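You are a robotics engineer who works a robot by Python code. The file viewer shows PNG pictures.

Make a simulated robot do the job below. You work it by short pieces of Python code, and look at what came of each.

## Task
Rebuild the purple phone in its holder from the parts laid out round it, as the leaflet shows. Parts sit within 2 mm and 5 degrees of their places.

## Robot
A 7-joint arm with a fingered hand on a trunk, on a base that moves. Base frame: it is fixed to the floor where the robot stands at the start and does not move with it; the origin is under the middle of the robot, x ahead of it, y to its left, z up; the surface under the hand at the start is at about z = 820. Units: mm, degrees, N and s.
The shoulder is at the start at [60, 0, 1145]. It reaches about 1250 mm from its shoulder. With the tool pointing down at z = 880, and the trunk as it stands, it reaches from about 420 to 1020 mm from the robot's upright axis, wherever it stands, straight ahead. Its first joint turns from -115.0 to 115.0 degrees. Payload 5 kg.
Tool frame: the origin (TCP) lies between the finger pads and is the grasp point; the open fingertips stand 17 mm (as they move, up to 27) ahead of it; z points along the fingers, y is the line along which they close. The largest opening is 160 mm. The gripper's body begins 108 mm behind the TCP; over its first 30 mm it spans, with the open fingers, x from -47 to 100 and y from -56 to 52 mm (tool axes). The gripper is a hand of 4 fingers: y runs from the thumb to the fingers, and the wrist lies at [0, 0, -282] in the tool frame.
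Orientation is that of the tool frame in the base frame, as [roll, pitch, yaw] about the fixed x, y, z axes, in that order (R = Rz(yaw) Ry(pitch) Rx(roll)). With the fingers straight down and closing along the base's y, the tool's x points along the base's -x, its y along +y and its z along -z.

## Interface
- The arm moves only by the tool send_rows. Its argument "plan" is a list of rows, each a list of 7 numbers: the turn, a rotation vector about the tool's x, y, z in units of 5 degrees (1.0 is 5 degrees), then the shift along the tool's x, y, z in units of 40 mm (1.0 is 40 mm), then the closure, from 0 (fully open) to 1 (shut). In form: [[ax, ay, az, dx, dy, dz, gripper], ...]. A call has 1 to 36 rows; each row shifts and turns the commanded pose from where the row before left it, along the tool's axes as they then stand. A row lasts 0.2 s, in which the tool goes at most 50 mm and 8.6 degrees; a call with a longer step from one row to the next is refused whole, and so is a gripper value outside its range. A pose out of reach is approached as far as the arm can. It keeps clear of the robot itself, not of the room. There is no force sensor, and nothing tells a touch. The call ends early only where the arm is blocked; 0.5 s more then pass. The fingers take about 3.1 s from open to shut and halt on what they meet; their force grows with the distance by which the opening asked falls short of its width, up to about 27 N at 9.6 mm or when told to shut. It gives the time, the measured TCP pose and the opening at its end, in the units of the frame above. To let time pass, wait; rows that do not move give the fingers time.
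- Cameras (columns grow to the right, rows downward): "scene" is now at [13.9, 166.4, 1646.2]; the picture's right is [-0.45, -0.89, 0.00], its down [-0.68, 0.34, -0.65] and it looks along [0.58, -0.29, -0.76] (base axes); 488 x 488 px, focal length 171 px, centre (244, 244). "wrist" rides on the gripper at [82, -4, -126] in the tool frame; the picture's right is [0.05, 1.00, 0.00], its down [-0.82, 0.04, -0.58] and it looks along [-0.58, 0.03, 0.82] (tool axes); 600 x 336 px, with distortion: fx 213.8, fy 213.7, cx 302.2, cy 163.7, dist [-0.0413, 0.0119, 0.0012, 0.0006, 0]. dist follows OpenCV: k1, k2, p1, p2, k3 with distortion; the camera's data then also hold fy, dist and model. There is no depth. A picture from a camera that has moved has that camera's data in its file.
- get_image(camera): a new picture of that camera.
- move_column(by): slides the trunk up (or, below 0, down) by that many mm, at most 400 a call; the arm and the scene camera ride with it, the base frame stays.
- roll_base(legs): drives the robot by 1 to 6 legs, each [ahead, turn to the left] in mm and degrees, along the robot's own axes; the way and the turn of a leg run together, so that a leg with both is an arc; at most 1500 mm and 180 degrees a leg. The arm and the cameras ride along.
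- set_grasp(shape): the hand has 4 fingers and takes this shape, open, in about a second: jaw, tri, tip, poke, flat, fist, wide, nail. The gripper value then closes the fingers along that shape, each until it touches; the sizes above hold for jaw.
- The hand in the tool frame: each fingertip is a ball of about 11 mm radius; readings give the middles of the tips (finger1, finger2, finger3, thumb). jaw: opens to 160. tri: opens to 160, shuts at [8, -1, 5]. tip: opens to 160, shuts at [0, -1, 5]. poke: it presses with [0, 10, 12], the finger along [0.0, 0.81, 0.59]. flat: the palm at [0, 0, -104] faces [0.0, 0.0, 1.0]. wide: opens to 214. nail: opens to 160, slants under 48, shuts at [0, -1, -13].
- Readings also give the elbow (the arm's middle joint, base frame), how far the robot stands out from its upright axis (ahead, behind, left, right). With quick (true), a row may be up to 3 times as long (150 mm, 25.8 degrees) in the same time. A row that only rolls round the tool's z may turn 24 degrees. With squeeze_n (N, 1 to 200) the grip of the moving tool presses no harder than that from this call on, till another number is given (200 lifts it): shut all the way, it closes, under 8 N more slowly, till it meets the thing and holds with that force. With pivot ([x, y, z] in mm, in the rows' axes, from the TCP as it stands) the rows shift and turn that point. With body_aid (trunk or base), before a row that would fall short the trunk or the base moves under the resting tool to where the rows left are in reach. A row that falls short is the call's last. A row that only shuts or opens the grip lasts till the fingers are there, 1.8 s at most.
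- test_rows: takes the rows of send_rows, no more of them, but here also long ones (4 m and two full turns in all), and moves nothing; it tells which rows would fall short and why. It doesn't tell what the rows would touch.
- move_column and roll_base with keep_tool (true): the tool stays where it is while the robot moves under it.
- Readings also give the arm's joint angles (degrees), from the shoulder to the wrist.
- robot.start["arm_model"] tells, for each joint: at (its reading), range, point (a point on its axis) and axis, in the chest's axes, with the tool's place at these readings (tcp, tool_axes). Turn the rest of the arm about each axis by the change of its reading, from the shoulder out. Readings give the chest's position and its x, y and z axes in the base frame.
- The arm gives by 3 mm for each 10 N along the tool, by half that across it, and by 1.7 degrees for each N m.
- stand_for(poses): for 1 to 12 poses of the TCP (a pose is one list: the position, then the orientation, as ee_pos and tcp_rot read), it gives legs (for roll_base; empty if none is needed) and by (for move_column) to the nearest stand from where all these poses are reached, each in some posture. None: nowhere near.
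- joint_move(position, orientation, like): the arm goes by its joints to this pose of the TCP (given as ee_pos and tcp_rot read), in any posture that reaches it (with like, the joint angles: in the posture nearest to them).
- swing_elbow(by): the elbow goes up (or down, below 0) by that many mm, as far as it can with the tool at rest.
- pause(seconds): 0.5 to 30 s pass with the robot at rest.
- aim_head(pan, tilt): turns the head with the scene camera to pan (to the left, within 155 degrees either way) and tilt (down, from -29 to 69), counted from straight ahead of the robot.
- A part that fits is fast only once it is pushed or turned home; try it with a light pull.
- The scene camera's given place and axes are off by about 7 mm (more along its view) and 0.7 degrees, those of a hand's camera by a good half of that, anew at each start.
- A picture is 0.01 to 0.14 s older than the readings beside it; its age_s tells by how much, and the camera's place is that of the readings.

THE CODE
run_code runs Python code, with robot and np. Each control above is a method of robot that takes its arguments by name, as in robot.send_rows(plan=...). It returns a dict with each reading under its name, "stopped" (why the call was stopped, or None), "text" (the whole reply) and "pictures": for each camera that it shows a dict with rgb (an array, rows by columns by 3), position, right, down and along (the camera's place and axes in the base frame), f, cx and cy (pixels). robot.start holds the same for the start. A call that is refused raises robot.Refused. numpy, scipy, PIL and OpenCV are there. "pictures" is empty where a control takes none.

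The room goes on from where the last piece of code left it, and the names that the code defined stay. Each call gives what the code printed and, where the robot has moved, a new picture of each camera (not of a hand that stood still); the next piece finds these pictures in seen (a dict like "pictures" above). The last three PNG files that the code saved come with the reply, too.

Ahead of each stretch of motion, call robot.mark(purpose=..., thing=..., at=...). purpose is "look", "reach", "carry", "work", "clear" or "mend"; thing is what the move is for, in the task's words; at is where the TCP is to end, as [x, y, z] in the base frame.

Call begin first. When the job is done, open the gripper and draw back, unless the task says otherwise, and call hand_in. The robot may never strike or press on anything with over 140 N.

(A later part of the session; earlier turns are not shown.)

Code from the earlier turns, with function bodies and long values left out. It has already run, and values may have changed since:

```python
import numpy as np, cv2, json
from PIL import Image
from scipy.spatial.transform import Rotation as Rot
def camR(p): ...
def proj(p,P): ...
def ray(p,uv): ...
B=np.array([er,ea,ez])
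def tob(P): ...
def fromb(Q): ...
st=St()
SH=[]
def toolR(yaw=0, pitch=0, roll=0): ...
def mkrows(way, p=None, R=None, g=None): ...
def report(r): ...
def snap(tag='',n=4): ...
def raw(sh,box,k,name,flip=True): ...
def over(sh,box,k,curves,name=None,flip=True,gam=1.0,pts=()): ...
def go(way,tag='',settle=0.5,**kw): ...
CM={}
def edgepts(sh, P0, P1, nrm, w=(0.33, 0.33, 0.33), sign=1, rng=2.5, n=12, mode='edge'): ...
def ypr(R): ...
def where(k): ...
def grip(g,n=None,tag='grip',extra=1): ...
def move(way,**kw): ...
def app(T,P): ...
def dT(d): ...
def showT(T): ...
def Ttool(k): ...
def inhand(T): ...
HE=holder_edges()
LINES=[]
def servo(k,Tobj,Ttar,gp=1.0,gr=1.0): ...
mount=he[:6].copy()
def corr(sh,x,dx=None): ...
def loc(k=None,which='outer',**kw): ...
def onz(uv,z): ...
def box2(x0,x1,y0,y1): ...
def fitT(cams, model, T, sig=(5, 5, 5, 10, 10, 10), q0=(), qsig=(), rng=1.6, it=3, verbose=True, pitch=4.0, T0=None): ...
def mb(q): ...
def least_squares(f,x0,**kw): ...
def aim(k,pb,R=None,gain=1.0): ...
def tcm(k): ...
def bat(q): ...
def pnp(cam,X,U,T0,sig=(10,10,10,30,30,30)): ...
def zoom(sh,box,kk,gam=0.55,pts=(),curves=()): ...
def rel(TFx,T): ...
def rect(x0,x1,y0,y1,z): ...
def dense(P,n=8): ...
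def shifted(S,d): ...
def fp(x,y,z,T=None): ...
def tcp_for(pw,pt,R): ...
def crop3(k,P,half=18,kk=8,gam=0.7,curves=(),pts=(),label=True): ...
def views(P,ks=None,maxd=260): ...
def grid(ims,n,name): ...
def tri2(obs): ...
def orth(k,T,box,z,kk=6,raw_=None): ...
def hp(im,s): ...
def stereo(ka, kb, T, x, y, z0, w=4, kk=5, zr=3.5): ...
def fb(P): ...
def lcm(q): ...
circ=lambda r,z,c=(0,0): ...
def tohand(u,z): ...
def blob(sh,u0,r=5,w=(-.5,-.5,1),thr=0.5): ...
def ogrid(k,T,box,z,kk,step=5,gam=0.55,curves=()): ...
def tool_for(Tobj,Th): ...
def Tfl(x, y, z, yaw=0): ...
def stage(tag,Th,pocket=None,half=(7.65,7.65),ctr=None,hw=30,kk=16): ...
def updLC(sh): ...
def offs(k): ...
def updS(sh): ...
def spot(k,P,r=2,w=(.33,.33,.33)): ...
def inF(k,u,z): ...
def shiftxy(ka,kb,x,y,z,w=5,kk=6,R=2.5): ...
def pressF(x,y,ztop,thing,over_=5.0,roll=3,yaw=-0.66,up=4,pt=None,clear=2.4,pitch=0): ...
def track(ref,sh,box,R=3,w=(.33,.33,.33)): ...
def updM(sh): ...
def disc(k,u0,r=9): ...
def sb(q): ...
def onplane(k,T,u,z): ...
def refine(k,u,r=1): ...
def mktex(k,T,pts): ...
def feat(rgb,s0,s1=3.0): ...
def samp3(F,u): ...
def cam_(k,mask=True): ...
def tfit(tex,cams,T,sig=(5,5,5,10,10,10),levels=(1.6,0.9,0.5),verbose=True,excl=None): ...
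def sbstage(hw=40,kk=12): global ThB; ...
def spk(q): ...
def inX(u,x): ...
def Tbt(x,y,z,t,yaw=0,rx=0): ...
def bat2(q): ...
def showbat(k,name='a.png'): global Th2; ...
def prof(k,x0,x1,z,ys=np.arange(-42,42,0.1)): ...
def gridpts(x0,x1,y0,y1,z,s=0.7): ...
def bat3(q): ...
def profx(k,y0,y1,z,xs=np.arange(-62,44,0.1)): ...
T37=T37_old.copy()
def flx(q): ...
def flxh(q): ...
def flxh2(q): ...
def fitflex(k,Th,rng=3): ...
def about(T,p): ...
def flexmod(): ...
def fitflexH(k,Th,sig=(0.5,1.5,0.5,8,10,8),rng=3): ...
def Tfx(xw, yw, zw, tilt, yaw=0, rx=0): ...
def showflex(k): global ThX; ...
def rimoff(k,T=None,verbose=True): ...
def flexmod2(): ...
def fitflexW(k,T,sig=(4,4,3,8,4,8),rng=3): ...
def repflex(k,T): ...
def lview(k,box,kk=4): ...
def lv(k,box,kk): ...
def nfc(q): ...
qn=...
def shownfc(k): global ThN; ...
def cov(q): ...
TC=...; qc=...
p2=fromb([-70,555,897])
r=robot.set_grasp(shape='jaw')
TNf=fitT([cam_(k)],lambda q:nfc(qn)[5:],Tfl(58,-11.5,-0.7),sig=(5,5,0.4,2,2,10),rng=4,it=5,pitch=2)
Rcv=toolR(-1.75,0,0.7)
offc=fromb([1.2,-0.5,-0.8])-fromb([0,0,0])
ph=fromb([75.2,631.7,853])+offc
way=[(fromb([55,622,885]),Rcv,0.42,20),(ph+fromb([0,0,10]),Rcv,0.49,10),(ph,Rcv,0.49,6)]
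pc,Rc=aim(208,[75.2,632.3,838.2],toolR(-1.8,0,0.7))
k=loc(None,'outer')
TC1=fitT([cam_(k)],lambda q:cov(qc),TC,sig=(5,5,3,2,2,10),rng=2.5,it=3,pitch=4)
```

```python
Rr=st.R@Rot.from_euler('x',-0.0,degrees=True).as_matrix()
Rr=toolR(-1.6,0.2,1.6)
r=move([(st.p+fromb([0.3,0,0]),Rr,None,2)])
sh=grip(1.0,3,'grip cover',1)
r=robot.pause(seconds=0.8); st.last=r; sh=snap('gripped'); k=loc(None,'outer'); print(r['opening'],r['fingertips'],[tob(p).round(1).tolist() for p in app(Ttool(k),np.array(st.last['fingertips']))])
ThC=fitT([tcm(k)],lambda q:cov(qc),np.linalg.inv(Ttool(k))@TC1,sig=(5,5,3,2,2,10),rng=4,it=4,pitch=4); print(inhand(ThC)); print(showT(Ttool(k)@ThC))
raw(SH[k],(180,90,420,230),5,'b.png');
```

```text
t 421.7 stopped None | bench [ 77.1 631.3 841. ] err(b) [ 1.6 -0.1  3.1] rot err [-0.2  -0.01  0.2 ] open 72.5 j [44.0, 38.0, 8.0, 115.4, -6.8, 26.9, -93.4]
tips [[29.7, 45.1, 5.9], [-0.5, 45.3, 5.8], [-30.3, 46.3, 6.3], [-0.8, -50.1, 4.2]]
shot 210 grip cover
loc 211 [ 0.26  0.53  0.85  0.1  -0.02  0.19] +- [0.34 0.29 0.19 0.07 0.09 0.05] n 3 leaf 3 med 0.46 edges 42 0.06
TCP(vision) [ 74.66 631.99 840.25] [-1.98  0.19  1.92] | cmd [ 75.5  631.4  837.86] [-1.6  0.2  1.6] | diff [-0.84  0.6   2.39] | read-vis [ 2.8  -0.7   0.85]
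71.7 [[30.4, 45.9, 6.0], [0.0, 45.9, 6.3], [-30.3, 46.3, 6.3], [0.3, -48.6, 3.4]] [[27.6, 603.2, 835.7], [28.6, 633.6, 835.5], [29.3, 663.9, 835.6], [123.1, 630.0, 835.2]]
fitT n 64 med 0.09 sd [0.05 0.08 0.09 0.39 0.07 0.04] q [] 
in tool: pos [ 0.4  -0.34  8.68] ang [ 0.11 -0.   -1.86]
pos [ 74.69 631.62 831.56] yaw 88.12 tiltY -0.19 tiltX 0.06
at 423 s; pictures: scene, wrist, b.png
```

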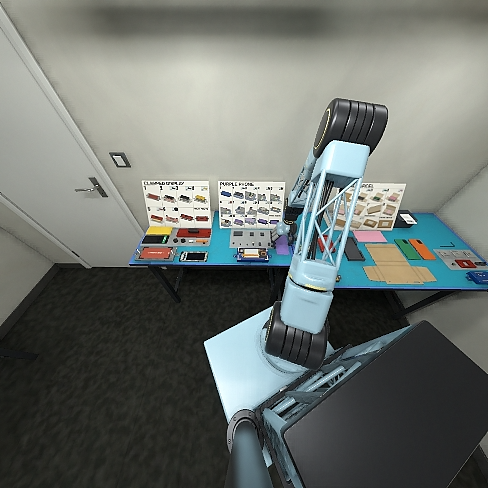

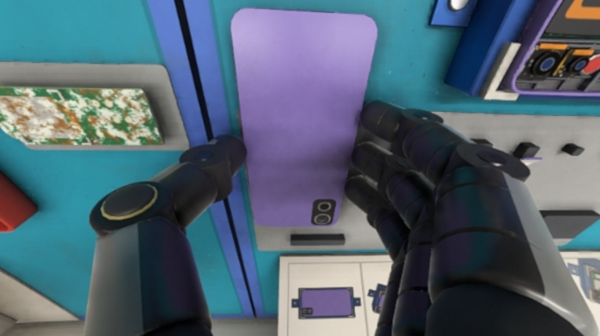

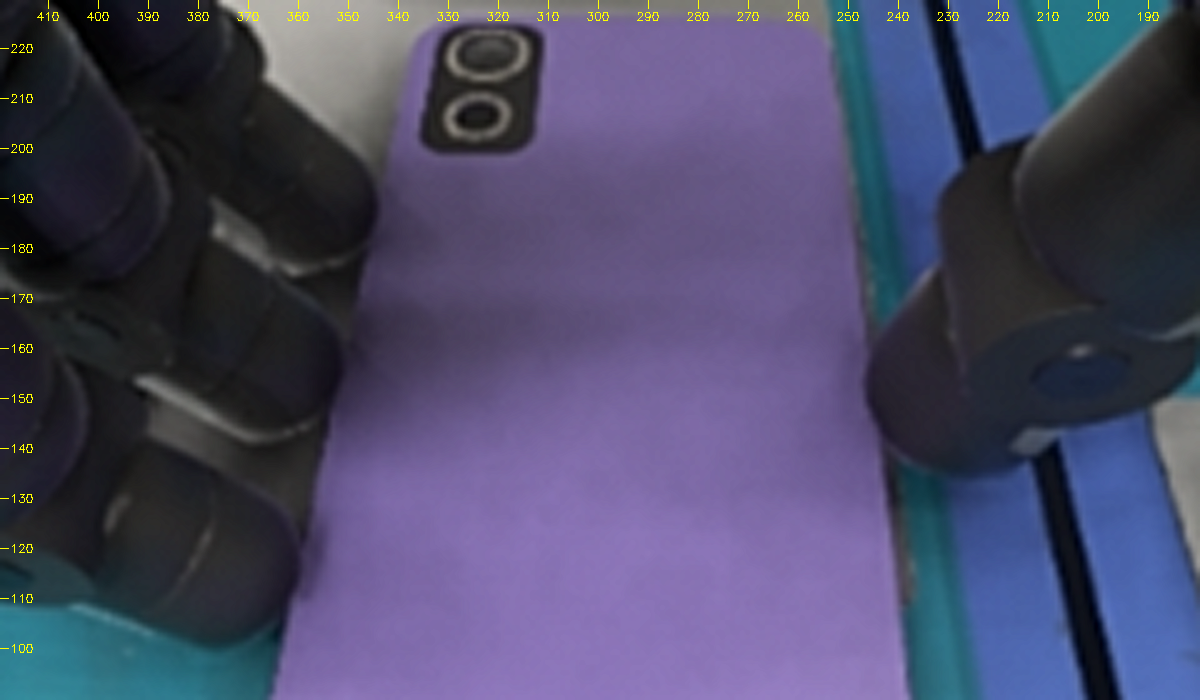

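```python
r=move([(None,None,0.51,1)])
sh=go([(st.p+fromb([0,0,-2.6]),toolR(-1.6,0.2,0.6),None,1.3)],'lower at cover',settle=0.5)
k=loc(None,'outer'); print(st.last['opening'],st.last['fingertips'],[tob(p).round(1).tolist() for p in app(Ttool(k),np.array(st.last['fingertips']))])
ThC=fitT([tcm(k)],lambda q:cov(qc),np.linalg.inv(Ttool(k))@Ttool(211)@ThC,sig=(5,5,3,2,2,10),rng=4,it=4,pitch=4); print(inhand(ThC)); print(showT(Ttool(k)@ThC))
print('balls over top',app(np.linalg.inv(ThC),np.array(st.last['fingertips'])).round(1).tolist())
```

```text
t 425.2 stopped None | bench [ 76.9 630.9 839.6] err(b) [ 1.4 -0.5  4.3] rot err [-0.7 -0.1  0.3] open 78.7 j [43.3, 38.0, 7.3, 115.5, -7.2, 26.7, -92.7]
shot 212 lower at cover
loc 212 [ 0.59  0.7   0.83  0.18 -0.01  0.3 ] +- [0.35 0.29 0.19 0.07 0.09 0.05] n 3 leaf 3 med 0.42 edges 41 0.06
TCP(vision) [ 74.91 632.02 839.4 ] [-2.05  0.32  1.37] | cmd [ 75.5  631.4  835.26] [-1.6  0.2  0.6] | diff [-0.59  0.62  4.14] | read-vis [ 1.97 -1.13  0.2 ]
78.7 [[29.7, 49.2, 6.2], [-0.1, 48.9, 5.8], [-30.5, 48.8, 5.7], [0.0, -52.8, 3.8]] [[24.5, 604.1, 834.2], [25.9, 633.9, 834.8], [27.1, 664.3, 835.0], [127.6, 630.2, 834.3]]
fitT n 72 med 0.1 sd [0.05 0.08 0.09 0.4  0.08 0.04] q [] 
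in tool: pos [0.45 0.75 8.03] ang [ 0.23  0.2  -0.73]
pos [ 73.95 631.64 831.39] yaw 88.19 tiltY -0.12 tiltX 0.65
balls over top [[-29.1, 48.5, 2.3], [0.7, 48.1, 2.8], [31.1, 47.9, 3.0], [0.2, -53.6, 3.6]]
at 425 s; pictures: scene, wrist
```

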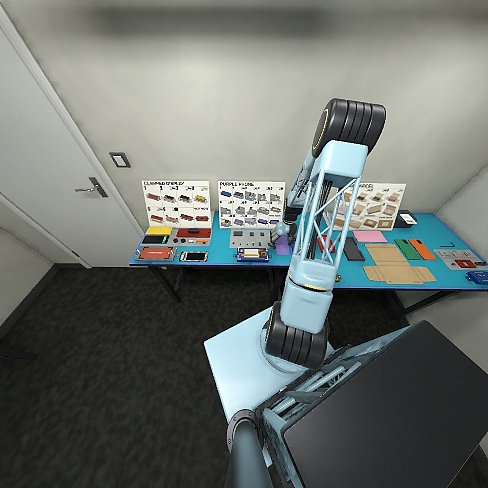

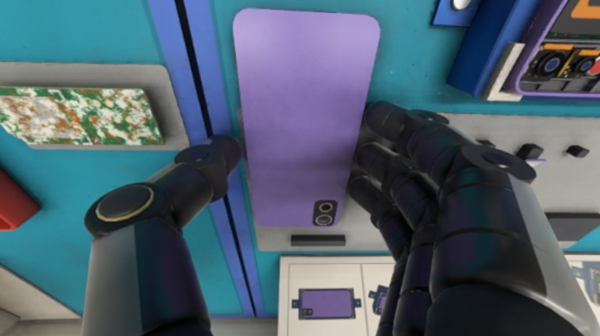

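```python
r=move([(st.p+fromb([-0.8,0,1.5]),toolR(-1.6,0.2,0.9),None,2)])
sh=grip(1.0,3,'grip cover',1)
r=robot.pause(seconds=0.8); st.last=r; sh=snap('gripped'); k=loc(None,'outer'); print(r['opening'],r['fingertips'],[tob(p).round(1).tolist() for p in app(Ttool(k),np.array(st.last['fingertips']))])
ThC=fitT([tcm(k)],lambda q:cov(qc),ThC,sig=(5,5,3,2,2,10),rng=4,it=4,pitch=4); print(inhand(ThC)); print(showT(Ttool(k)@ThC))
print('balls over top',app(np.linalg.inv(ThC),np.array(st.last['fingertips'])).round(1).tolist())
```

```text
t 426.6 stopped None | bench [ 74.7 630.5 838.5] err(b) [ 0.  -0.9  1.7] rot err [-0.4  0.1  0.2] open 73.5 j [43.2, 38.0, 7.4, 115.4, -7.2, 27.0, -92.6]
tips [[29.6, 46.4, 5.3], [-0.5, 47.5, 6.5], [-30.3, 48.3, 6.3], [0.4, -49.8, 3.7]]
shot 213 grip cover
loc 214 [ 0.7  -0.06  0.23  0.2  -0.    0.2 ] +- [0.34 0.29 0.19 0.07 0.09 0.05] n 3 leaf 3 med 0.47 edges 42 0.06
TCP(vision) [ 73.58 632.32 839.68] [-1.92  0.07  1.38] | cmd [ 74.7  631.4  836.76] [-1.6  0.2  0.9] | diff [-1.12  0.92  2.92] | read-vis [ 1.6  -1.83 -1.18]
73.4 [[30.7, 48.2, 6.1], [-0.5, 47.5, 6.5], [-29.8, 47.4, 6.5], [-0.1, -49.3, 4.0]] [[24.2, 603.3, 834.7], [26.0, 634.4, 834.3], [27.1, 663.7, 834.4], [122.7, 630.8, 834.5]]
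fitT n 66 med 0.08 sd [0.05 0.09 0.09 0.44 0.08 0.04] q [] 
in tool: pos [0.58 0.87 8.29] ang [ 0.09  0.14 -1.22]
pos [ 72.49 631.78 831.41] yaw 88.18 tiltY 0.07 tiltX 0.16
balls over top [[-30.0, 47.3, 3.1], [1.2, 46.6, 2.8], [30.5, 46.4, 2.9], [0.6, -50.3, 3.2]]
at 427 s; pictures: scene, wrist
```

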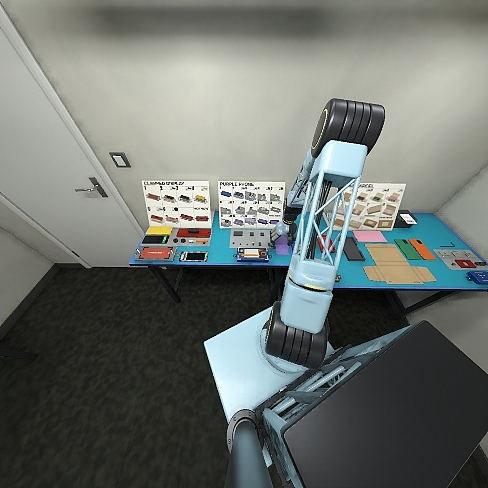

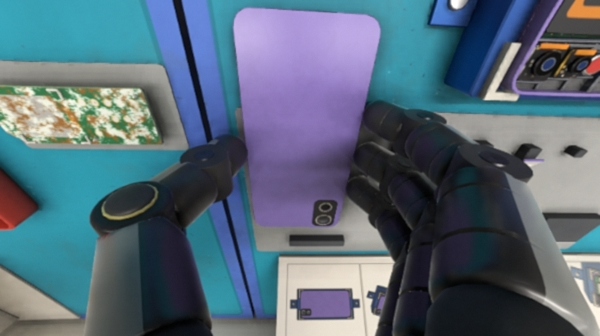

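```python
robot.mark(purpose='carry',thing='purple back cover',at=[float(v) for v in fp(0,0,9.5)])
sh=go([(st.p+fromb([0,0,5]),None,None,1.3),(st.p+fromb([0,0,9]),None,None,2)],'lift cover',settle=0.5)
k=loc(None,'outer'); print(st.last['opening'],st.last['fingertips'])
ThC=fitT([tcm(k)],lambda q:cov(qc),ThC,sig=(5,5,3,2,2,10),rng=4,it=4,pitch=4); print(inhand(ThC)); print(showT(Ttool(k)@ThC))
r=robot.pause(seconds=1.5); st.last=r; sh=snap('hold'); k=loc(None,'outer'); print(r['opening'])
ThC=fitT([tcm(k)],lambda q:cov(qc),ThC,sig=(5,5,3,2,2,10),rng=4,it=4,pitch=4); print(inhand(ThC)); print(showT(Ttool(k)@ThC))
print('balls over top',app(np.linalg.inv(ThC),np.array(st.last['fingertips'])).round(1).tolist())
```

```text
t 429.4 stopped None | bench [ 75.2 630.6 845.1] err(b) [ 0.5 -0.8 -0.7] rot err [-0.1 -0.   0.1] open 72.4 j [43.1, 37.3, 7.4, 115.6, -7.2, 27.4, -92.5]
shot 215 lift cover
loc 215 [-0.34 -0.31  0.08  0.17 -0.08  0.09] +- [0.34 0.3  0.19 0.07 0.09 0.05] n 4 leaf 4 med 0.38 edges 43 0.07
TCP(vision) [ 72.67 631.22 846.3 ] [-1.97  0.12  1.14] | cmd [ 74.7  631.4  845.76] [-1.6  0.2  0.9] | diff [-2.03 -0.18  0.54] | read-vis [ 2.55 -0.6  -1.2 ]
72.4 [[30.1, 47.2, 5.5], [-0.5, 47.5, 6.5], [-29.8, 47.4, 6.5], [-0.1, -49.3, 4.0]]
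fitT n 65 med 0.09 sd [0.05 0.08 0.09 0.37 0.07 0.04] q [] 
in tool: pos [0.56 0.32 9.04] ang [ 0.22 -0.05 -0.25]
pos [ 72.16 630.7  837.27] yaw 88.24 tiltY -0.17 tiltX 0.89
loc 216 [-0.45 -0.33  0.2   0.16 -0.02  0.14] +- [0.34 0.3  0.19 0.07 0.09 0.05] n 4 leaf 4 med 0.38 edges 43 0.07
TCP(vision) [ 72.67 631.2  846.1 ] [-1.98  0.12  1.22] | cmd [ 74.7  631.4  845.76] [-1.6  0.2  0.9] | diff [-2.03 -0.2   0.33] | read-vis [ 2.56 -0.58 -1.  ]
72.4
fitT n 65 med 0.08 sd [0.05 0.08 0.09 0.37 0.07 0.04] q [] 
in tool: pos [0.56 0.28 9.03] ang [ 0.21 -0.06 -0.1 ]
pos [ 72.17 630.67 837.07] yaw 88.22 tiltY -0.19 tiltX 1.12
balls over top [[-29.4, 47.0, 3.6], [1.2, 47.2, 2.6], [30.5, 47.0, 2.6], [0.5, -49.6, 4.9]]
at 431 s; pictures: scene, wrist
```

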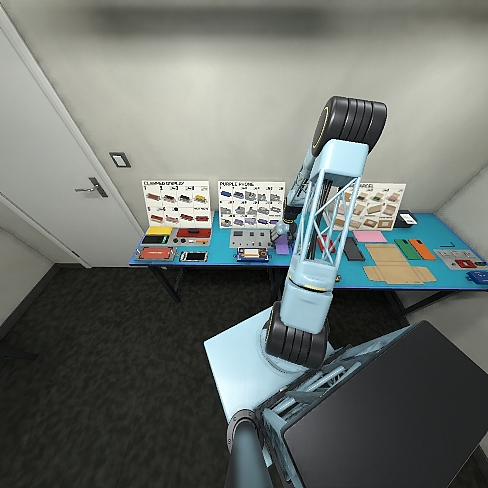

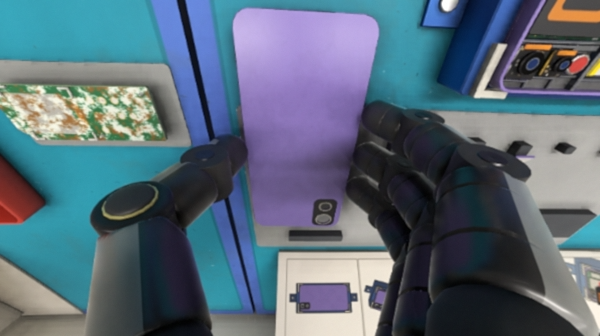

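```python
print(st.p, tob(st.p), st.g, st.shape)
print(ThC, qc)
```

```text
[ 531.72813821 -348.57869503  845.76156574] [ 74.69911947 631.39683334 845.76156574] 1.0 jaw
[[-0.99999283  0.00363682  0.00105842  0.56395016]
 [ 0.00363866  0.99999187  0.00173998  0.28282781]
 [-0.00105208  0.00174382 -0.99999793  9.0286988 ]
 [ 0.          0.          0.          1.        ]] [163.65308214  75.97404417]
at 431 s; pictures: none, as the robot has not moved
```

```python
k=len(SH)-1
from PIL import Image
Image.fromarray(SH[k]['rgb']).resize((1200,672),Image.LANCZOS).save('/tmp/w.png')
r=robot.get_image(camera='scene'); Image.fromarray(r['pictures']['scene']['rgb']).resize((976,976),Image.LANCZOS).save('/tmp/s.png')
print(st.last['text'])
Tt=tool_for(Tfl(-0.2,-0.5,16),ThC); print(tob(Tt[:3,3]))
Tc0=Ttool(k)@ThC; showT(Tc0) 
print(Rot.from_matrix(toolR(0).T@Tt[:3,:3]).as_rotvec(degrees=True))
```

```text
t: 430.9
ee_pos: [530.8, -348.7, 845.1]
tcp_rot: [179.0, 0.2, 151.8]
opening: 72.4
shape: jaw
fingertips: [[30.1, 47.2, 5.5], [-0.5, 47.5, 6.5], [-29.8, 47.4, 6.5], [-0.1, -49.3, 4.0]]
joint angles: [43.1, 37.3, 7.4, 115.6, -7.2, 27.4, -92.5]
elbow: [308.5, -225.9, 1515.3]
trunk travel left (down, up): [-500.0, 490.0]
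robot x, y, heading: [2.3, -0.7, 0.1]
stands out: [609.0, 310.0, 350.0, 437.0]
chest position: [0.5, 0.3, 1144.7]
chest axes: [[1.0, 0.0, -0.0001], [0.0, 1.0, 0.0001], [0.0001, -0.0001, 1.0]]
head pan, tilt: [-26.6, 49.7]
[-109.60282663  543.6456125   881.19849852]
[-0.12595482 -0.0317368  90.9083935 ]
at 431 s; pictures: w.png, s.png
```

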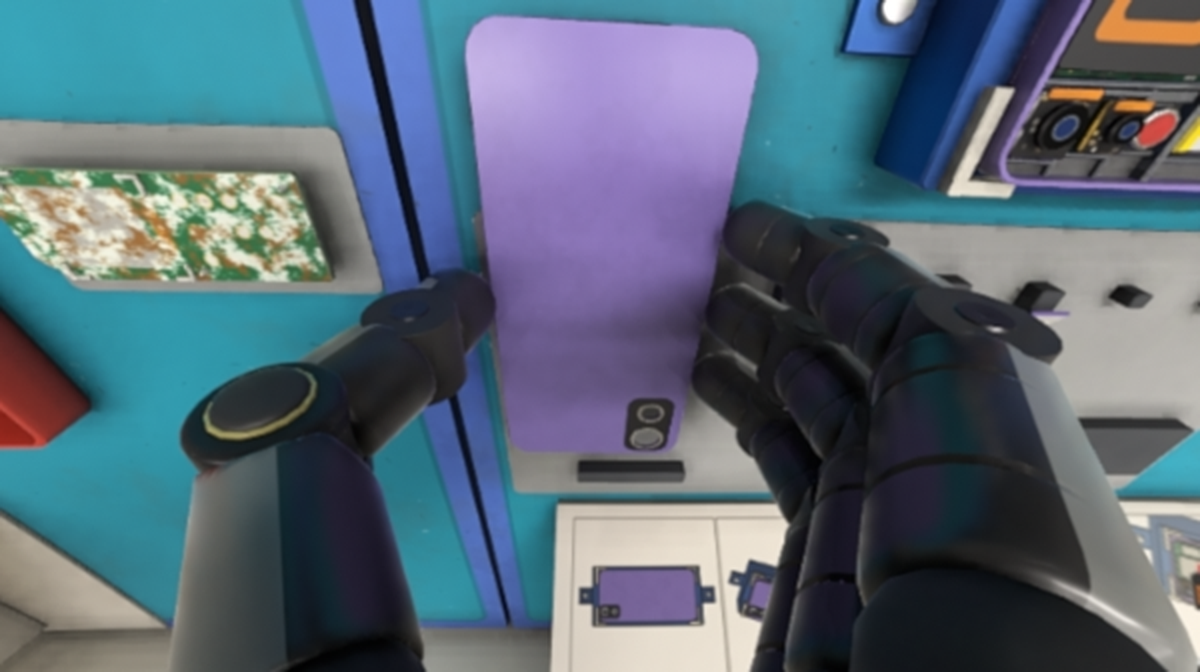

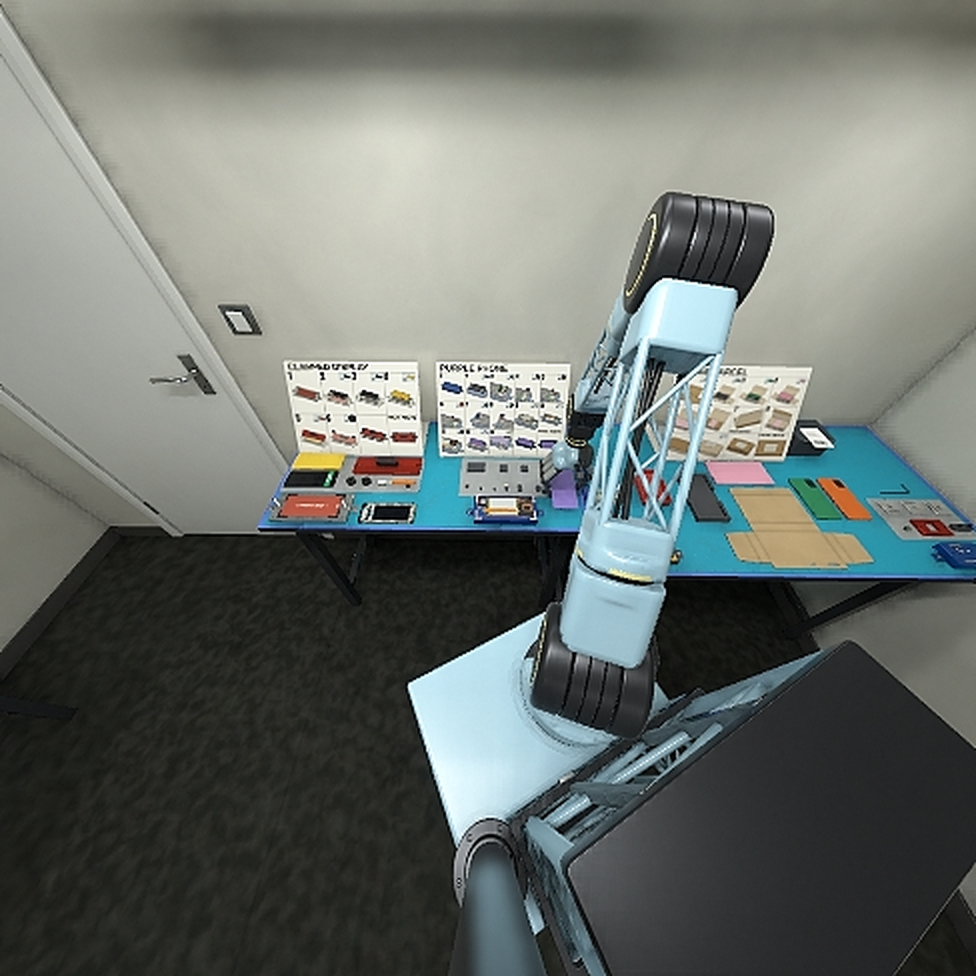

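```python
k=len(SH)-1
Tt=tool_for(Tfl(-0.2,-0.5,14),ThC); off=offs(k); print(B@off if False else off)
pT=Tt[:3,3]+off; RT=Tt[:3,:3]
from scipy.spatial.transform import Slerp
sl=Slerp([0,1],Rot.from_matrix([st.R,RT]))
p0=st.p.copy(); way=[]
N=26
for i in range(1,N+1):
    u=i/N
    # height rises first, sideways motion and turn ease in afterwards
    uz=min(1,u/0.3); hz=uz*uz*(3-2*uz)
    v=np.clip((u-0.14)/0.86,0,1); hv=v*v*(3-2*v)
    z=p0[2]+(888-p0[2])*hz-(888-pT[2])*np.clip((u-0.8)/0.2,0,1)
    p=p0+(pT-p0)*hv; p[2]=z
    way.append((p,sl(hv).as_matrix(),None,50,8.5))
rows,_,_,_=mkrows(way); print(len(rows)); print(np.round([tob(w[0]) for w in way]))
print(robot.test_rows(plan=rows)['text'])
```

```text
[-0.73048683 -1.90713118 -0.33439614]
26
[[  75.  631.  848.]
 [  75.  631.  853.]
 [  75.  631.  860.]
 [  75.  631.  868.]
 [  73.  630.  876.]
 [  69.  629.  882.]
 [  64.  626.  887.]
 [  57.  623.  888.]
 [  48.  619.  888.]
 [  39.  614.  888.]
 [  28.  609.  888.]
 [  17.  604.  888.]
 [   6.  598.  888.]
 [  -6.  592.  888.]
 [ -19.  587.  888.]
 [ -31.  581.  888.]
 [ -43.  575.  888.]
 [ -54.  569.  888.]
 [ -65.  564.  888.]
 [ -75.  559.  888.]
 [ -84.  555.  888.]
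 [ -92.  551.  886.]
 [ -99.  548.  884.]
 [-103.  546.  882.]
 [-107.  544.  881.]
 [-108.  544.  879.]]
every row is in reach
fingertips at the last pose, as now bent (base frame): [[590.0, -142.0, 874.0], [576.0, -169.0, 874.0], [562.0, -195.0, 874.0], [491.0, -125.0, 876.0]]
at 431 s; pictures: scene, wrist
```

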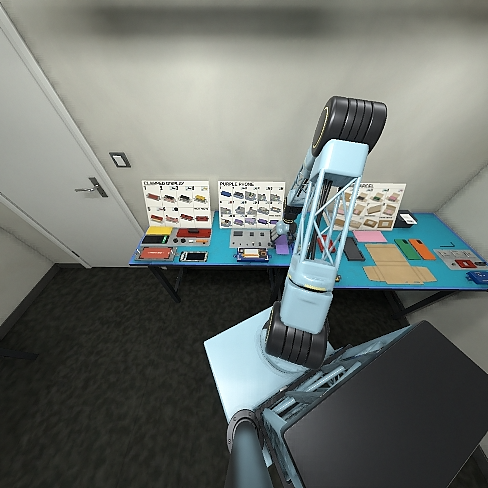

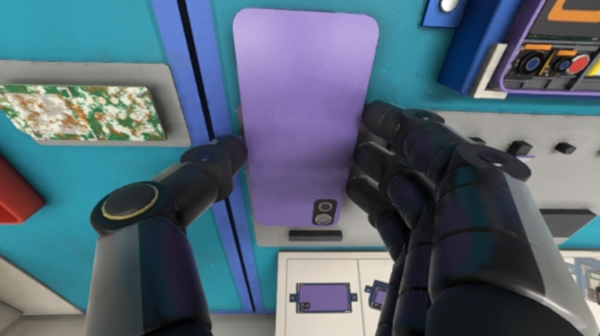

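```python
robot.mark(purpose='carry',thing='purple back cover',at=[float(v) for v in Tt[:3,3]-[0,0,13]])
sh=go(way,'cover over phone',settle=0.5)
k=len(SH)-1; loc(k,'outer')
Image.fromarray(SH[k]['rgb']).resize((1200,672),Image.LANCZOS).save('/tmp/w.png')
ThC2=fitT([tcm(k)],lambda q:cov(qc),ThC,sig=(5,5,3,2,2,10),rng=4,it=4,pitch=4); print(ThC2.round(3))
```

```text
t 436.9 stopped None | bench [-107.8  543.6  879.3] err(b) [-0.2 -0.2  0.4] rot err [-0.1   0.14  0.09] open 72.3 j [4.0, 28.6, -15.3, 128.7, 18.6, 24.3, -7.0]
shot 217 cover over phone
loc 217 [ 1.27  0.35 -0.    0.1   0.1   0.04] +- [0.17 0.3  0.21 0.06 0.04 0.03] n 0 leaf 0 med None edges 123 0.17
TCP(vision) [-112.28  545.01  879.15] [-91.07  -0.41   0.34] | cmd [-107.57  543.85  878.86] [-90.91  -0.06   0.1 ] | diff [-4.71  1.16  0.29] | read-vis [ 4.5  -1.39  0.15]
fitT n 66 med 0.09 sd [0.05 0.08 0.09 0.36 0.07 0.04] q [] 
[[-1.     0.007  0.001  0.468]
 [ 0.007  1.     0.012  0.619]
 [-0.001  0.012 -1.     9.261]
 [ 0.     0.     0.     1.   ]]
at 437 s; pictures: scene, wrist, w.png
```

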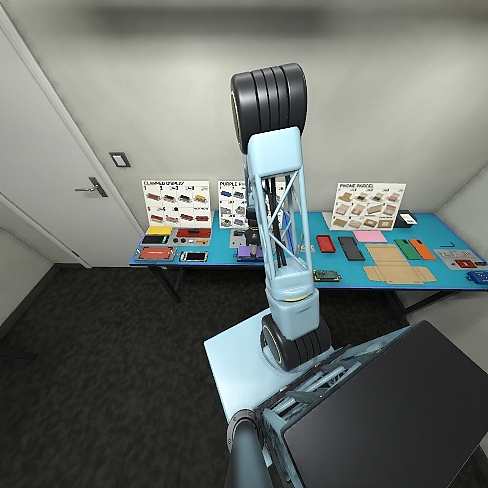

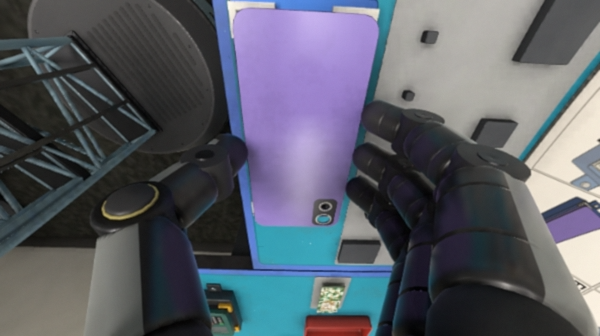

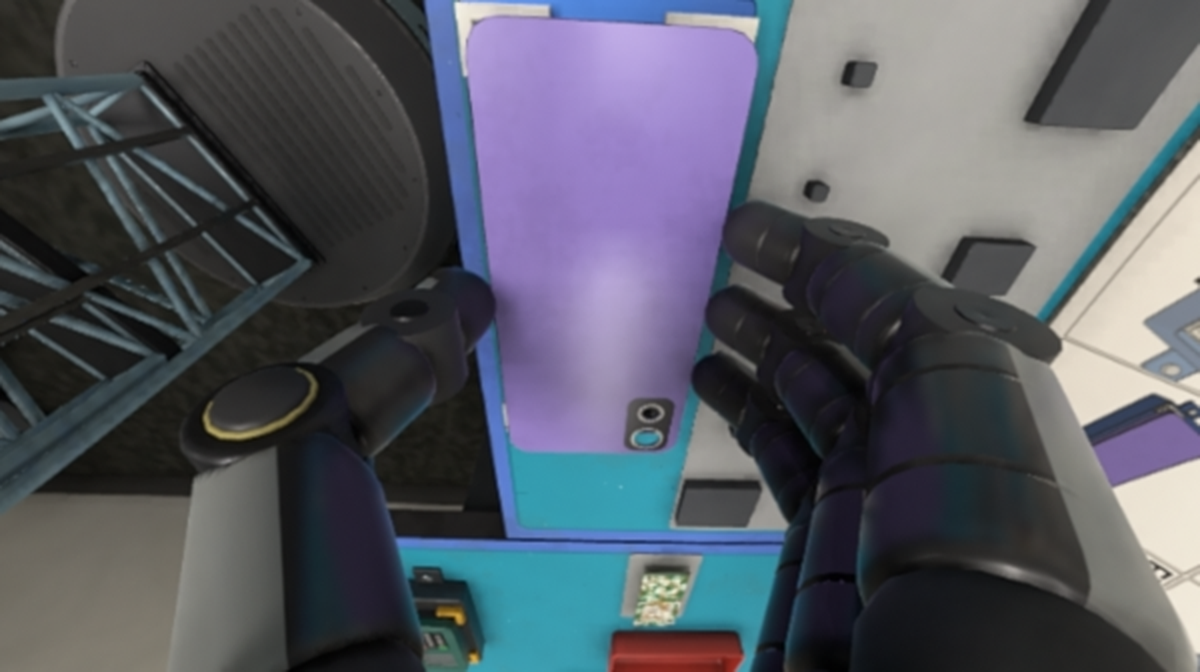

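```python
print(views(fp(-82,30,-5),list(CM),230))
print(views(fp(-82,-30,-5),list(CM),230))
print(len(HE),[ (tob(h[0]).round(1).tolist(),tob(h[1]).round(1).tolist()) for h in HE])
```

```text
[(7, 180, [-136, 507, 1019]), (8, 151, [-309, 533, 1012]), (9, 119, [-315, 545, 982]), (10, 97, [-313, 544, 959]), (11, 96, [-312, 544, 958]), (12, 137, [-305, 541, 1005]), (13, 116, [-311, 525, 965]), (14, 110, [-311, 525, 958]), (15, 110, [-312, 525, 958]), (16, 120, [-311, 526, 970]), (17, 148, [-313, 519, 1001]), (20, 118, [-314, 525, 966]), (21, 112, [-314, 524, 959]), (22, 141, [-306, 476, 959]), (23, 166, [-305, 432, 959]), (28, 136, [-222, 541, 998]), (33, 120, [-220, 540, 978]), (37, 137, [-87, 540, 992]), (73, 180, [-53, 455, 986]), (74, 171, [-55, 455, 979]), (75, 171, [-56, 455, 978]), (77, 171, [-52, 455, 978]), (78, 171, [-65, 456, 979]), (81, 172, [-130, 476, 996]), (82, 105, [-201, 551, 963]), (83, 93, [-241, 581, 960]), (84, 77, [-225, 576, 943]), (86, 76, [-225, 576, 943]), (87, 94, [-224, 577, 965]), (93, 158, [-36, 489, 976]), (94, 158, [-53, 489, 975]), (95, 170, [-75, 494, 994]), (96, 85, [-167, 575, 954]), (97, 76, [-168, 577, 944]), (99, 75, [-168, 577, 943]), (101, 169, [-48, 488, 985]), (102, 161, [-48, 488, 976]), (104, 161, [-48, 488, 976]), (105, 158, [-67, 489, 975]), (106, 167, [-83, 500, 995]), (107, 105, [-136, 551, 960]), (108, 94, [-136, 554, 949]), (109, 96, [-137, 551, 950]), (111, 96, [-137, 551, 950]), (113, 164, [-63, 486, 983]), (114, 159, [-65, 487, 978]), (115, 159, [-64, 487, 977]), (117, 159, [-64, 487, 976]), (120, 167, [-44, 510, 999]), (121, 119, [-53, 614, 977]), (122, 107, [-52, 610, 961]), (124, 108, [-52, 610, 962]), (125, 116, [-52, 612, 971]), (126, 121, [-51, 624, 976]), (127, 109, [-50, 620, 966]), (128, 108, [-51, 619, 965]),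 (130, 110, [-51, 619, 965]), (131, 111, [-51, 621, 968]), (132, 107, [-50, 617, 966]), (133, 109, [-49, 610, 968]), (134, 129, [-55, 567, 988]), (135, 173, [-215, 463, 985]), (136, 166, [-222, 461, 973]), (137, 162, [-217, 462, 969]), (138, 161, [-214, 463, 970]), (139, 156, [-231, 489, 980]), (140, 156, [-218, 481, 978]), (141, 154, [-213, 482, 978]), (142, 154, [-213, 482, 977]), (143, 178, [-202, 447, 979]), (144, 171, [-202, 446, 970]), (145, 198, [-185, 448, 1004]), (153, 153, [-172, 486, 976]), (154, 149, [-193, 485, 971]), (156, 174, [-177, 502, 1013]), (157, 138, [-172, 729, 984]), (158, 125, [-172, 728, 969]), (160, 126, [-171, 730, 968]), (161, 125, [-171, 730, 969]), (162, 139, [-172, 725, 985]), (163, 205, [-60, 537, 1018]), (164, 199, [-54, 535, 1006]), (165, 198, [-55, 536, 1005]), (166, 198, [-56, 534, 1005]), (168, 197, [-56, 533, 1004]), (169, 199, [-48, 499, 994]), (170, 197, [-49, 494, 994]), (171, 197, [-49, 494, 993]), (184, 197, [-12, 535, 988]), (200, 174, [-57, 451, 980]), (201, 173, [-55, 451, 977]), (203, 170, [-56, 450, 974]), (217, 121, [-191, 544, 999])]
[(7, 150, [-136, 507, 1019]), (22, 106, [-306, 476, 959]), (23, 131, [-305, 432, 959]), (24, 163, [-303, 394, 973]), (25, 146, [-301, 393, 952]), (26, 145, [-301, 393, 952]), (27, 153, [-302, 394, 962]), (28, 133, [-222, 541, 998]), (33, 117, [-220, 540, 978]), (34, 140, [-119, 466, 986]), (35, 124, [-118, 467, 967]), (36, 124, [-118, 466, 966]), (79, 134, [-72, 456, 975]), (80, 139, [-74, 460, 974]), (81, 138, [-130, 476, 996]), (88, 131, [-35, 487, 983]), (89, 125, [-36, 487, 976]), (90, 125, [-33, 488, 976]), (91, 124, [-36, 489, 976]), (93, 124, [-36, 489, 976]), (94, 124, [-53, 489, 975]), (95, 136, [-75, 494, 994]), (101, 134, [-48, 488, 985]), (102, 127, [-48, 488, 976]), (104, 127, [-48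, 488, 976]), (105, 124, [-67, 489, 975]), (106, 133, [-83, 500, 995]), (113, 130, [-63, 486, 983]), (114, 125, [-65, 487, 978]), (115, 124, [-64, 487, 977]), (117, 124, [-64, 487, 976]), (118, 121, [-32, 490, 975]), (119, 118, [-31, 487, 969]), (120, 135, [-44, 510, 999]), (135, 142, [-215, 463, 985]), (136, 134, [-222, 461, 973]), (137, 130, [-217, 462, 969]), (138, 129, [-214, 463, 970]), (139, 135, [-231, 489, 980]), (140, 131, [-218, 481, 978]), (141, 130, [-213, 482, 978]), (142, 130, [-213, 482, 977]), (143, 142, [-202, 447, 979]), (144, 136, [-202, 446, 970]), (145, 163, [-185, 448, 1004]), (150, 127, [-171, 485, 983]), (151, 121, [-171, 486, 977]), (153, 120, [-172, 486, 976]), (154, 115, [-193, 485, 971]), (156, 141, [-177, 502, 1013]), (163, 205, [-60, 537, 1018]), (164, 198, [-54, 535, 1006]), (165, 197, [-55, 536, 1005]), (166, 197, [-56, 534, 1005]), (168, 196, [-56, 533, 1004]), (169, 198, [-48, 499, 994]), (170, 197, [-49, 494, 994]), (171, 197, [-49, 494, 993]), (184, 199, [-12, 535, 988]), (188, 192, [-39, 518, 979]), (189, 185, [-40, 517, 972]), (204, 142, [-83, 455, 979]), (205, 134, [-88, 457, 974]), (207, 160, [-72, 475, 1018]), (217, 119, [-191, 544, 999])]
16 [([-22.8, 563.3, 851.3], [-22.6, 583.3, 851.3]), ([-27.4, 563.4, 851.3], [-27.2, 579.4, 851.3]), ([-38.2, 586.1, 851.3], [-25.2, 586.0, 851.3]), ([-38.2, 581.5, 851.3], [-29.2, 581.4, 851.3]), ([-23.3, 522.4, 851.3], [-23.5, 502.4, 851.3]), ([-27.9, 522.5, 851.3], [-28.1, 506.5, 851.3]), ([-39.2, 500.0, 851.3], [-26.2, 499.8, 851.3]), ([-39.1, 504.6, 851.3], [-30.1, 504.5, 851.3]), ([-196.9, 565.4, 851.3], [-196.6, 585.4, 851.3]), ([-192.2, 565.3, 851.3], [-192.0, 581.3, 851.3]), ([-181.0, 587.8, 851.3], [-194.0, 588.0, 851.3]), ([-181.0, 583.2, 851.3], [-190.0, 583.3, 851.3]), ([-197.3, 524.5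, 851.3], [-197.6, 504.5, 851.3]), ([-192.7, 524.5, 851.3], [-192.9, 508.5, 851.3]), ([-182.0, 501.7, 851.3], [-195.0, 501.9, 851.3]), ([-181.9, 506.3, 851.3], [-190.9, 506.4, 851.3])]
at 437 s; pictures: none, as the robot has not moved
```

```python
k=217
cur=[(proj(CM[k],np.array([h[0],h[1]])),(0,255,0)) for h in HE]
over(SH[k],(215,0,395,60),7,cur,'/tmp/a.png',flip=False)
ims=[ogrid(kk,T37,(-95,-55,-50,50),-4.85,8,step=5,gam=0.8) for kk in (217,33,37,207)]
Image.fromarray(np.hstack(ims)).save('/tmp/b.png')
Tc=Ttool(k)@ThC2
print(rel(T37,Tc))
```

```text
in frame: [-2.85  1.2  13.72] ang [ 0.07  0.23 -0.44]
at 437 s; pictures: a.png, b.png
```

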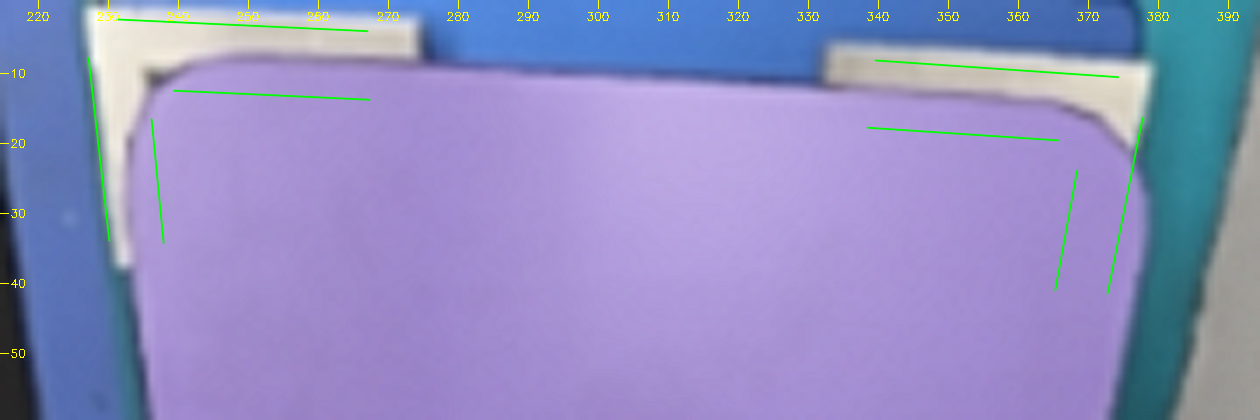

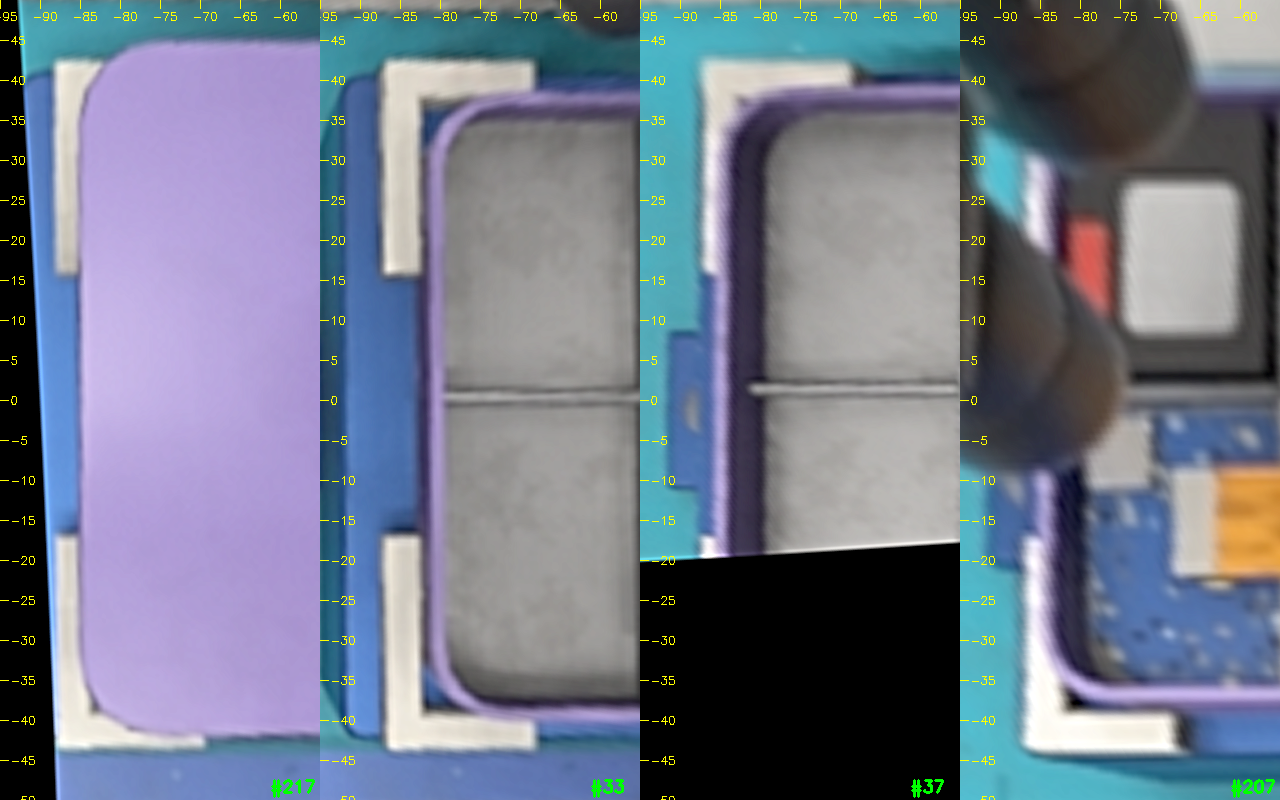

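```python
print([(tob(l[0]).round().tolist(),tob(l[1]).round().tolist()) for l in LINES])
for h in HE[8::2]:
    u=edgepts(CM[217],h[0],h[1],h[2],w=h[4],sign=h[3],rng=3,n=6); print(len(u),h[3],h[4])
    if len(u):
        c=CM[217]; m=np.cross(h[0]-c['position'],h[1]-c['position']); m/=np.linalg.norm(m); print((ray(c,u)@m*214).round(2))
```

```text
[([-420.0, 486.0, 821.0], [100.0, 480.0, 821.0]), ([-420.0, 495.0, 821.0], [100.0, 489.0, 821.0]), ([-243.0, 607.0, 822.0], [30.0, 604.0, 822.0]), ([-251.0, 615.0, 822.0], [-249.0, 760.0, 822.0]), ([-240.0, 771.0, 822.0], [100.0, 767.0, 822.0])]
6 -1 (1, 0, 0)
[-1.47 -1.58 -1.6  -1.59 -1.56 -1.5 ]
6 -1 (1, 0, 0)
[3.15 3.17 2.9  1.76 0.25 0.  ]
0 -1 (1, 0, 0)
6 -1 (1, 0, 0)
[0.38 0.22 0.41 0.5  0.46 0.35]
at 437 s; pictures: none, as the robot has not moved
```

```python
k=217; ThC=ThC2
Tc=Ttool(k)@ThC
pc,Rc=servo(k,Tc,Tfl(-0.1-1.0,-0.5,5.0))
print(tob(pc),ypr(Rc))
sh=go([(pc,Rc,None,2.5)],'cover just over rim',settle=0.5)
k=len(SH)-1; loc(k,'outer')
ThC2=fitT([tcm(k)],lambda q:cov(qc),ThC,sig=(5,5,3,2,2,10),rng=2,it=3,pitch=4); print(ThC2.round(3))
Tc=Ttool(k)@ThC2; rel(T37,Tc)
cur=[(proj(CM[k],np.array([h[0],h[1]])),(0,255,0)) for h in HE]
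over(SH[k],(215,0,395,60),7,cur,'/tmp/a.png',flip=False)
over(SH[k],(230,160,380,250),8,[],'/tmp/b.png',flip=False)
```

```text
[-105.92171362  542.08573286  870.13761595] [-90.97057367   0.28770795   0.43839064]
t 438.7 stopped None | bench [-106.1  541.   870.1] err(b) [-0.2 -1.1 -0. ] rot err [0.14 0.09 0.03] open 72.3 j [3.9, 29.5, -15.3, 129.0, 18.6, 23.2, -7.0]
shot 218 cover just over rim
loc 218 [ 0.39 -1.13 -0.67  0.18 -0.03  0.14] +- [0.15 0.29 0.2  0.06 0.03 0.03] n 0 leaf 0 med None edges 120 0.15
TCP(vision) [-112.38  542.5   870.74] [-91.05  -0.04   0.33] | cmd [-105.92  542.09  870.14] [-90.97   0.29   0.44] | diff [-6.46  0.42  0.6 ] | read-vis [ 6.24 -1.52 -0.64]
fitT n 66 med 0.09 sd [0.06 0.07 0.09 0.35 0.07 0.04] q [] 
[[-1.     0.008 -0.005  0.545]
 [ 0.008  1.     0.012  0.891]
 [ 0.005  0.012 -1.     8.643]
 [ 0.     0.     0.     1.   ]]
at 439 s; pictures: scene, wrist, a.png, b.png
```

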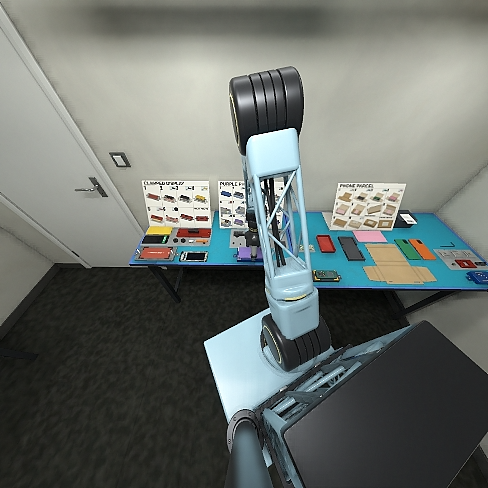

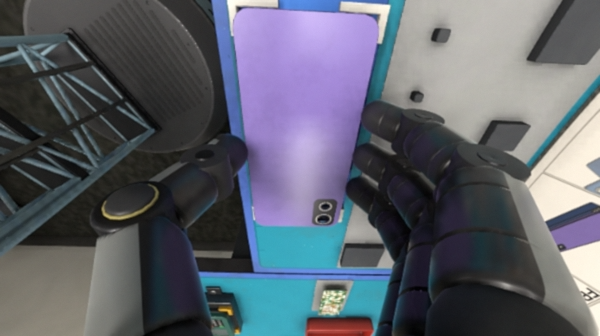

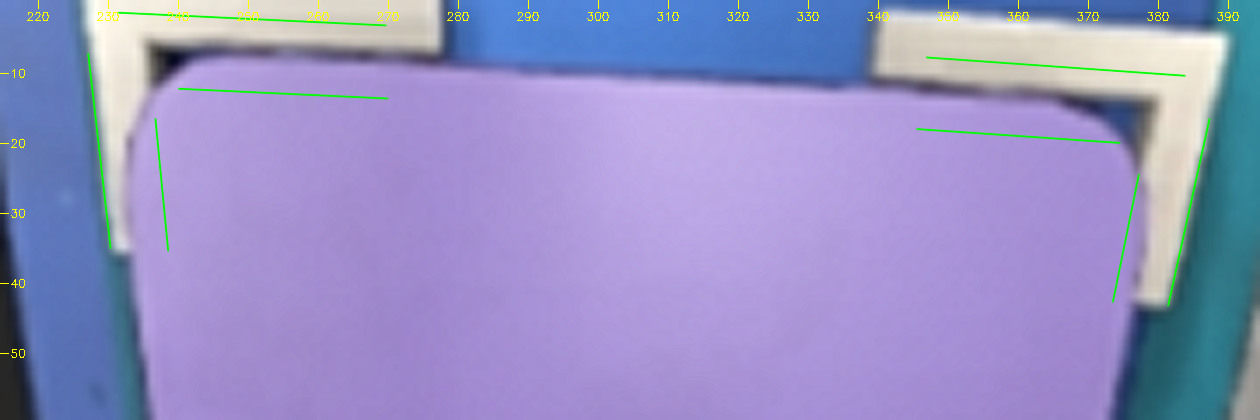

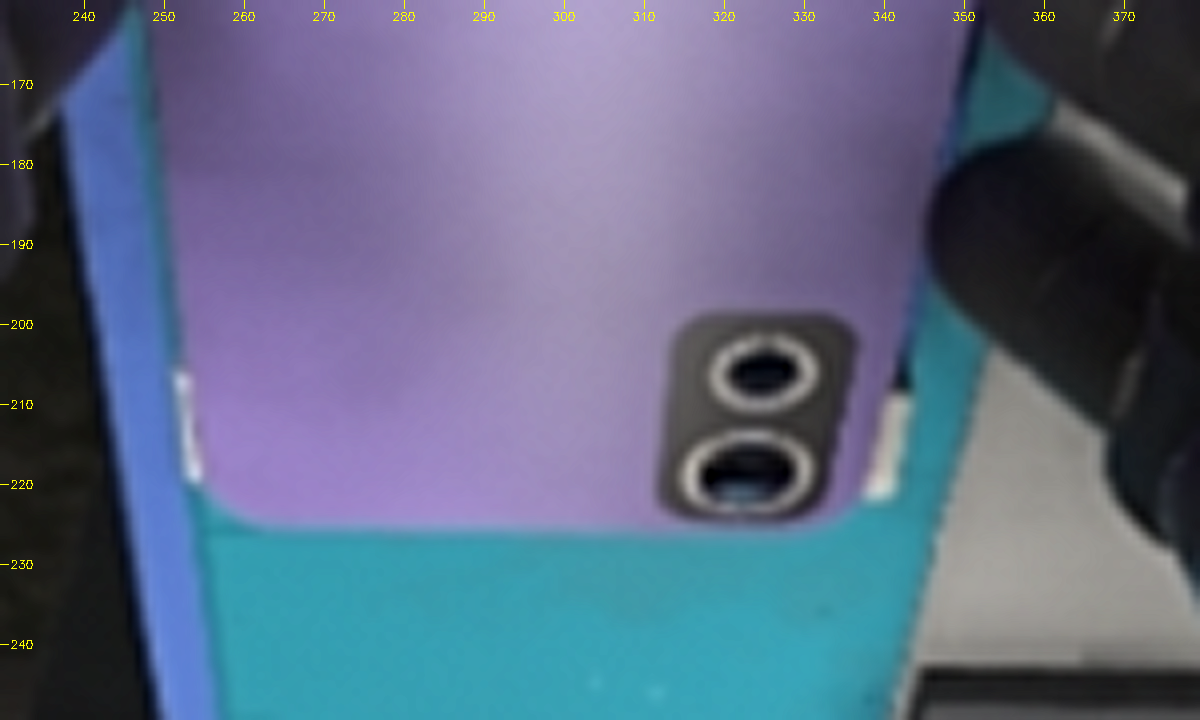

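```python
def refit(k,edges,d0,sp=(1,3,3),sr=0.12,rngs=(1.5,1.0),verbose=True):
    sh=SH[k]; dx=np.array(d0,float)
    for rg in rngs:
        c=corr(sh,mount,dx); eo=[]
        for P0,P1,nn,sg,w in edges:
            u=edgepts(c,P0,P1,nn,w=w,sign=sg,rng=rg,n=max(2,int(np.linalg.norm(P1-P0)/(6 if np.linalg.norm(P1-P0)>50 else 2.5))))
            if len(u): eo.append((P0,P1,u,nn))
        def f(d,parts=False):
            c=corr(sh,mount,d); o=[]
            for P0,P1,u,nn in eo:
                m=np.cross(P0-c['position'],P1-c['position']); m*=np.sign(m@nn)/np.linalg.norm(m); o.append(ray(c,u)@m*214)
            if parts: return o
            ee=np.concatenate(o)/0.25; ee=np.sign(ee)*np.sqrt(2*np.log1p(ee**2/2))
            return np.r_[ee,d[:3]/np.array(sp),d[3:]/sr]
        o=least_squares(f,dx); dx=o.x
    pr=f(dx,True); CM[k]=corr(sh,mount,dx); sh['dx']=dx
    if verbose:
        print('refit',dx.round(2),'+-',np.sqrt(np.diag(np.linalg.inv(o.jac.T@o.jac))).round(2))
        for (P0,P1,u,nn),p in zip(eo,pr): print('  ',tob((P0+P1)/2).round(),len(p),np.median(p).round(2))
    where(k)
k=218
sft=camR(SH[k])@(T37[:3,0]*3.5)
d0=SH[k]['dx']+np.r_[sft,0,0,0]
xe=T37[:3,0]
ENDS=[(fp(-68.3,39,-4.85),fp(-68.3,42,-4.85),xe,-1,(1,0,0)),(fp(-68.3,-43,-4.85),fp(-68.3,-40,-4.85),xe,-1,(1,0,0))]
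INN=[(fp(-82.5,30,-4.85),fp(-82.5,37.3,-4.85),xe,-1,(1,0,0)),(fp(-82.5,-38.3,-4.85),fp(-82.5,-31,-4.85),xe,-1,(1,0,0))]
refit(k,LINES+[HE[8],HE[10],HE[14],HE[2],HE[6]]+INN,d0)
Tc=Ttool(k)@ThC2; print(rel(T37,Tc))
cur=[(proj(CM[k],np.array([h[0],h[1]])),(0,255,0)) for h in HE+INN+ENDS]
over(SH[k],(215,0,395,60),7,cur,'/tmp/a.png',flip=False)
over(SH[k],(230,160,380,250),8,cur,'/tmp/b.png',flip=False)
ims=[ogrid(kk,T37,(-95,-55,-50,50),-4.85,8,step=5,gam=0.8) for kk in (218,33,28)]
Image.fromarray(np.hstack(ims)).save('/tmp/c.png')
```

```text
refit [ 0.27  1.15  0.96  0.09 -0.03  0.11] +- [0.12 0.18 0.09 0.06 0.03 0.03]
   [-160.  483.  821.] 40 -0.0
   [-160.  492.  821.] 39 -0.21
   [-106.  606.  822.] 17 -0.09
   [-70. 769. 822.] 10 0.05
   [-187.  588.  851.] 5 0.03
   [-188.  502.  851.] 4 -0.43
   [-32. 586. 851.] 5 0.17
   [-33. 500. 851.] 5 0.0
   [-192.  579.  852.] 2 -0.07
   [-193.  511.  851.] 2 0.18
TCP(vision) [-109.4   542.49  870.85] [-91.03   0.04   0.32] | cmd [-105.92  542.09  870.14] [-90.97   0.29   0.44] | diff [-3.48  0.41  0.71] | read-vis [ 3.27 -1.51 -0.75]
in frame: [ 0.07 -1.03  6.04] ang [ 0.12  0.12 -0.48]
at 439 s; pictures: a.png, b.png, c.png
```

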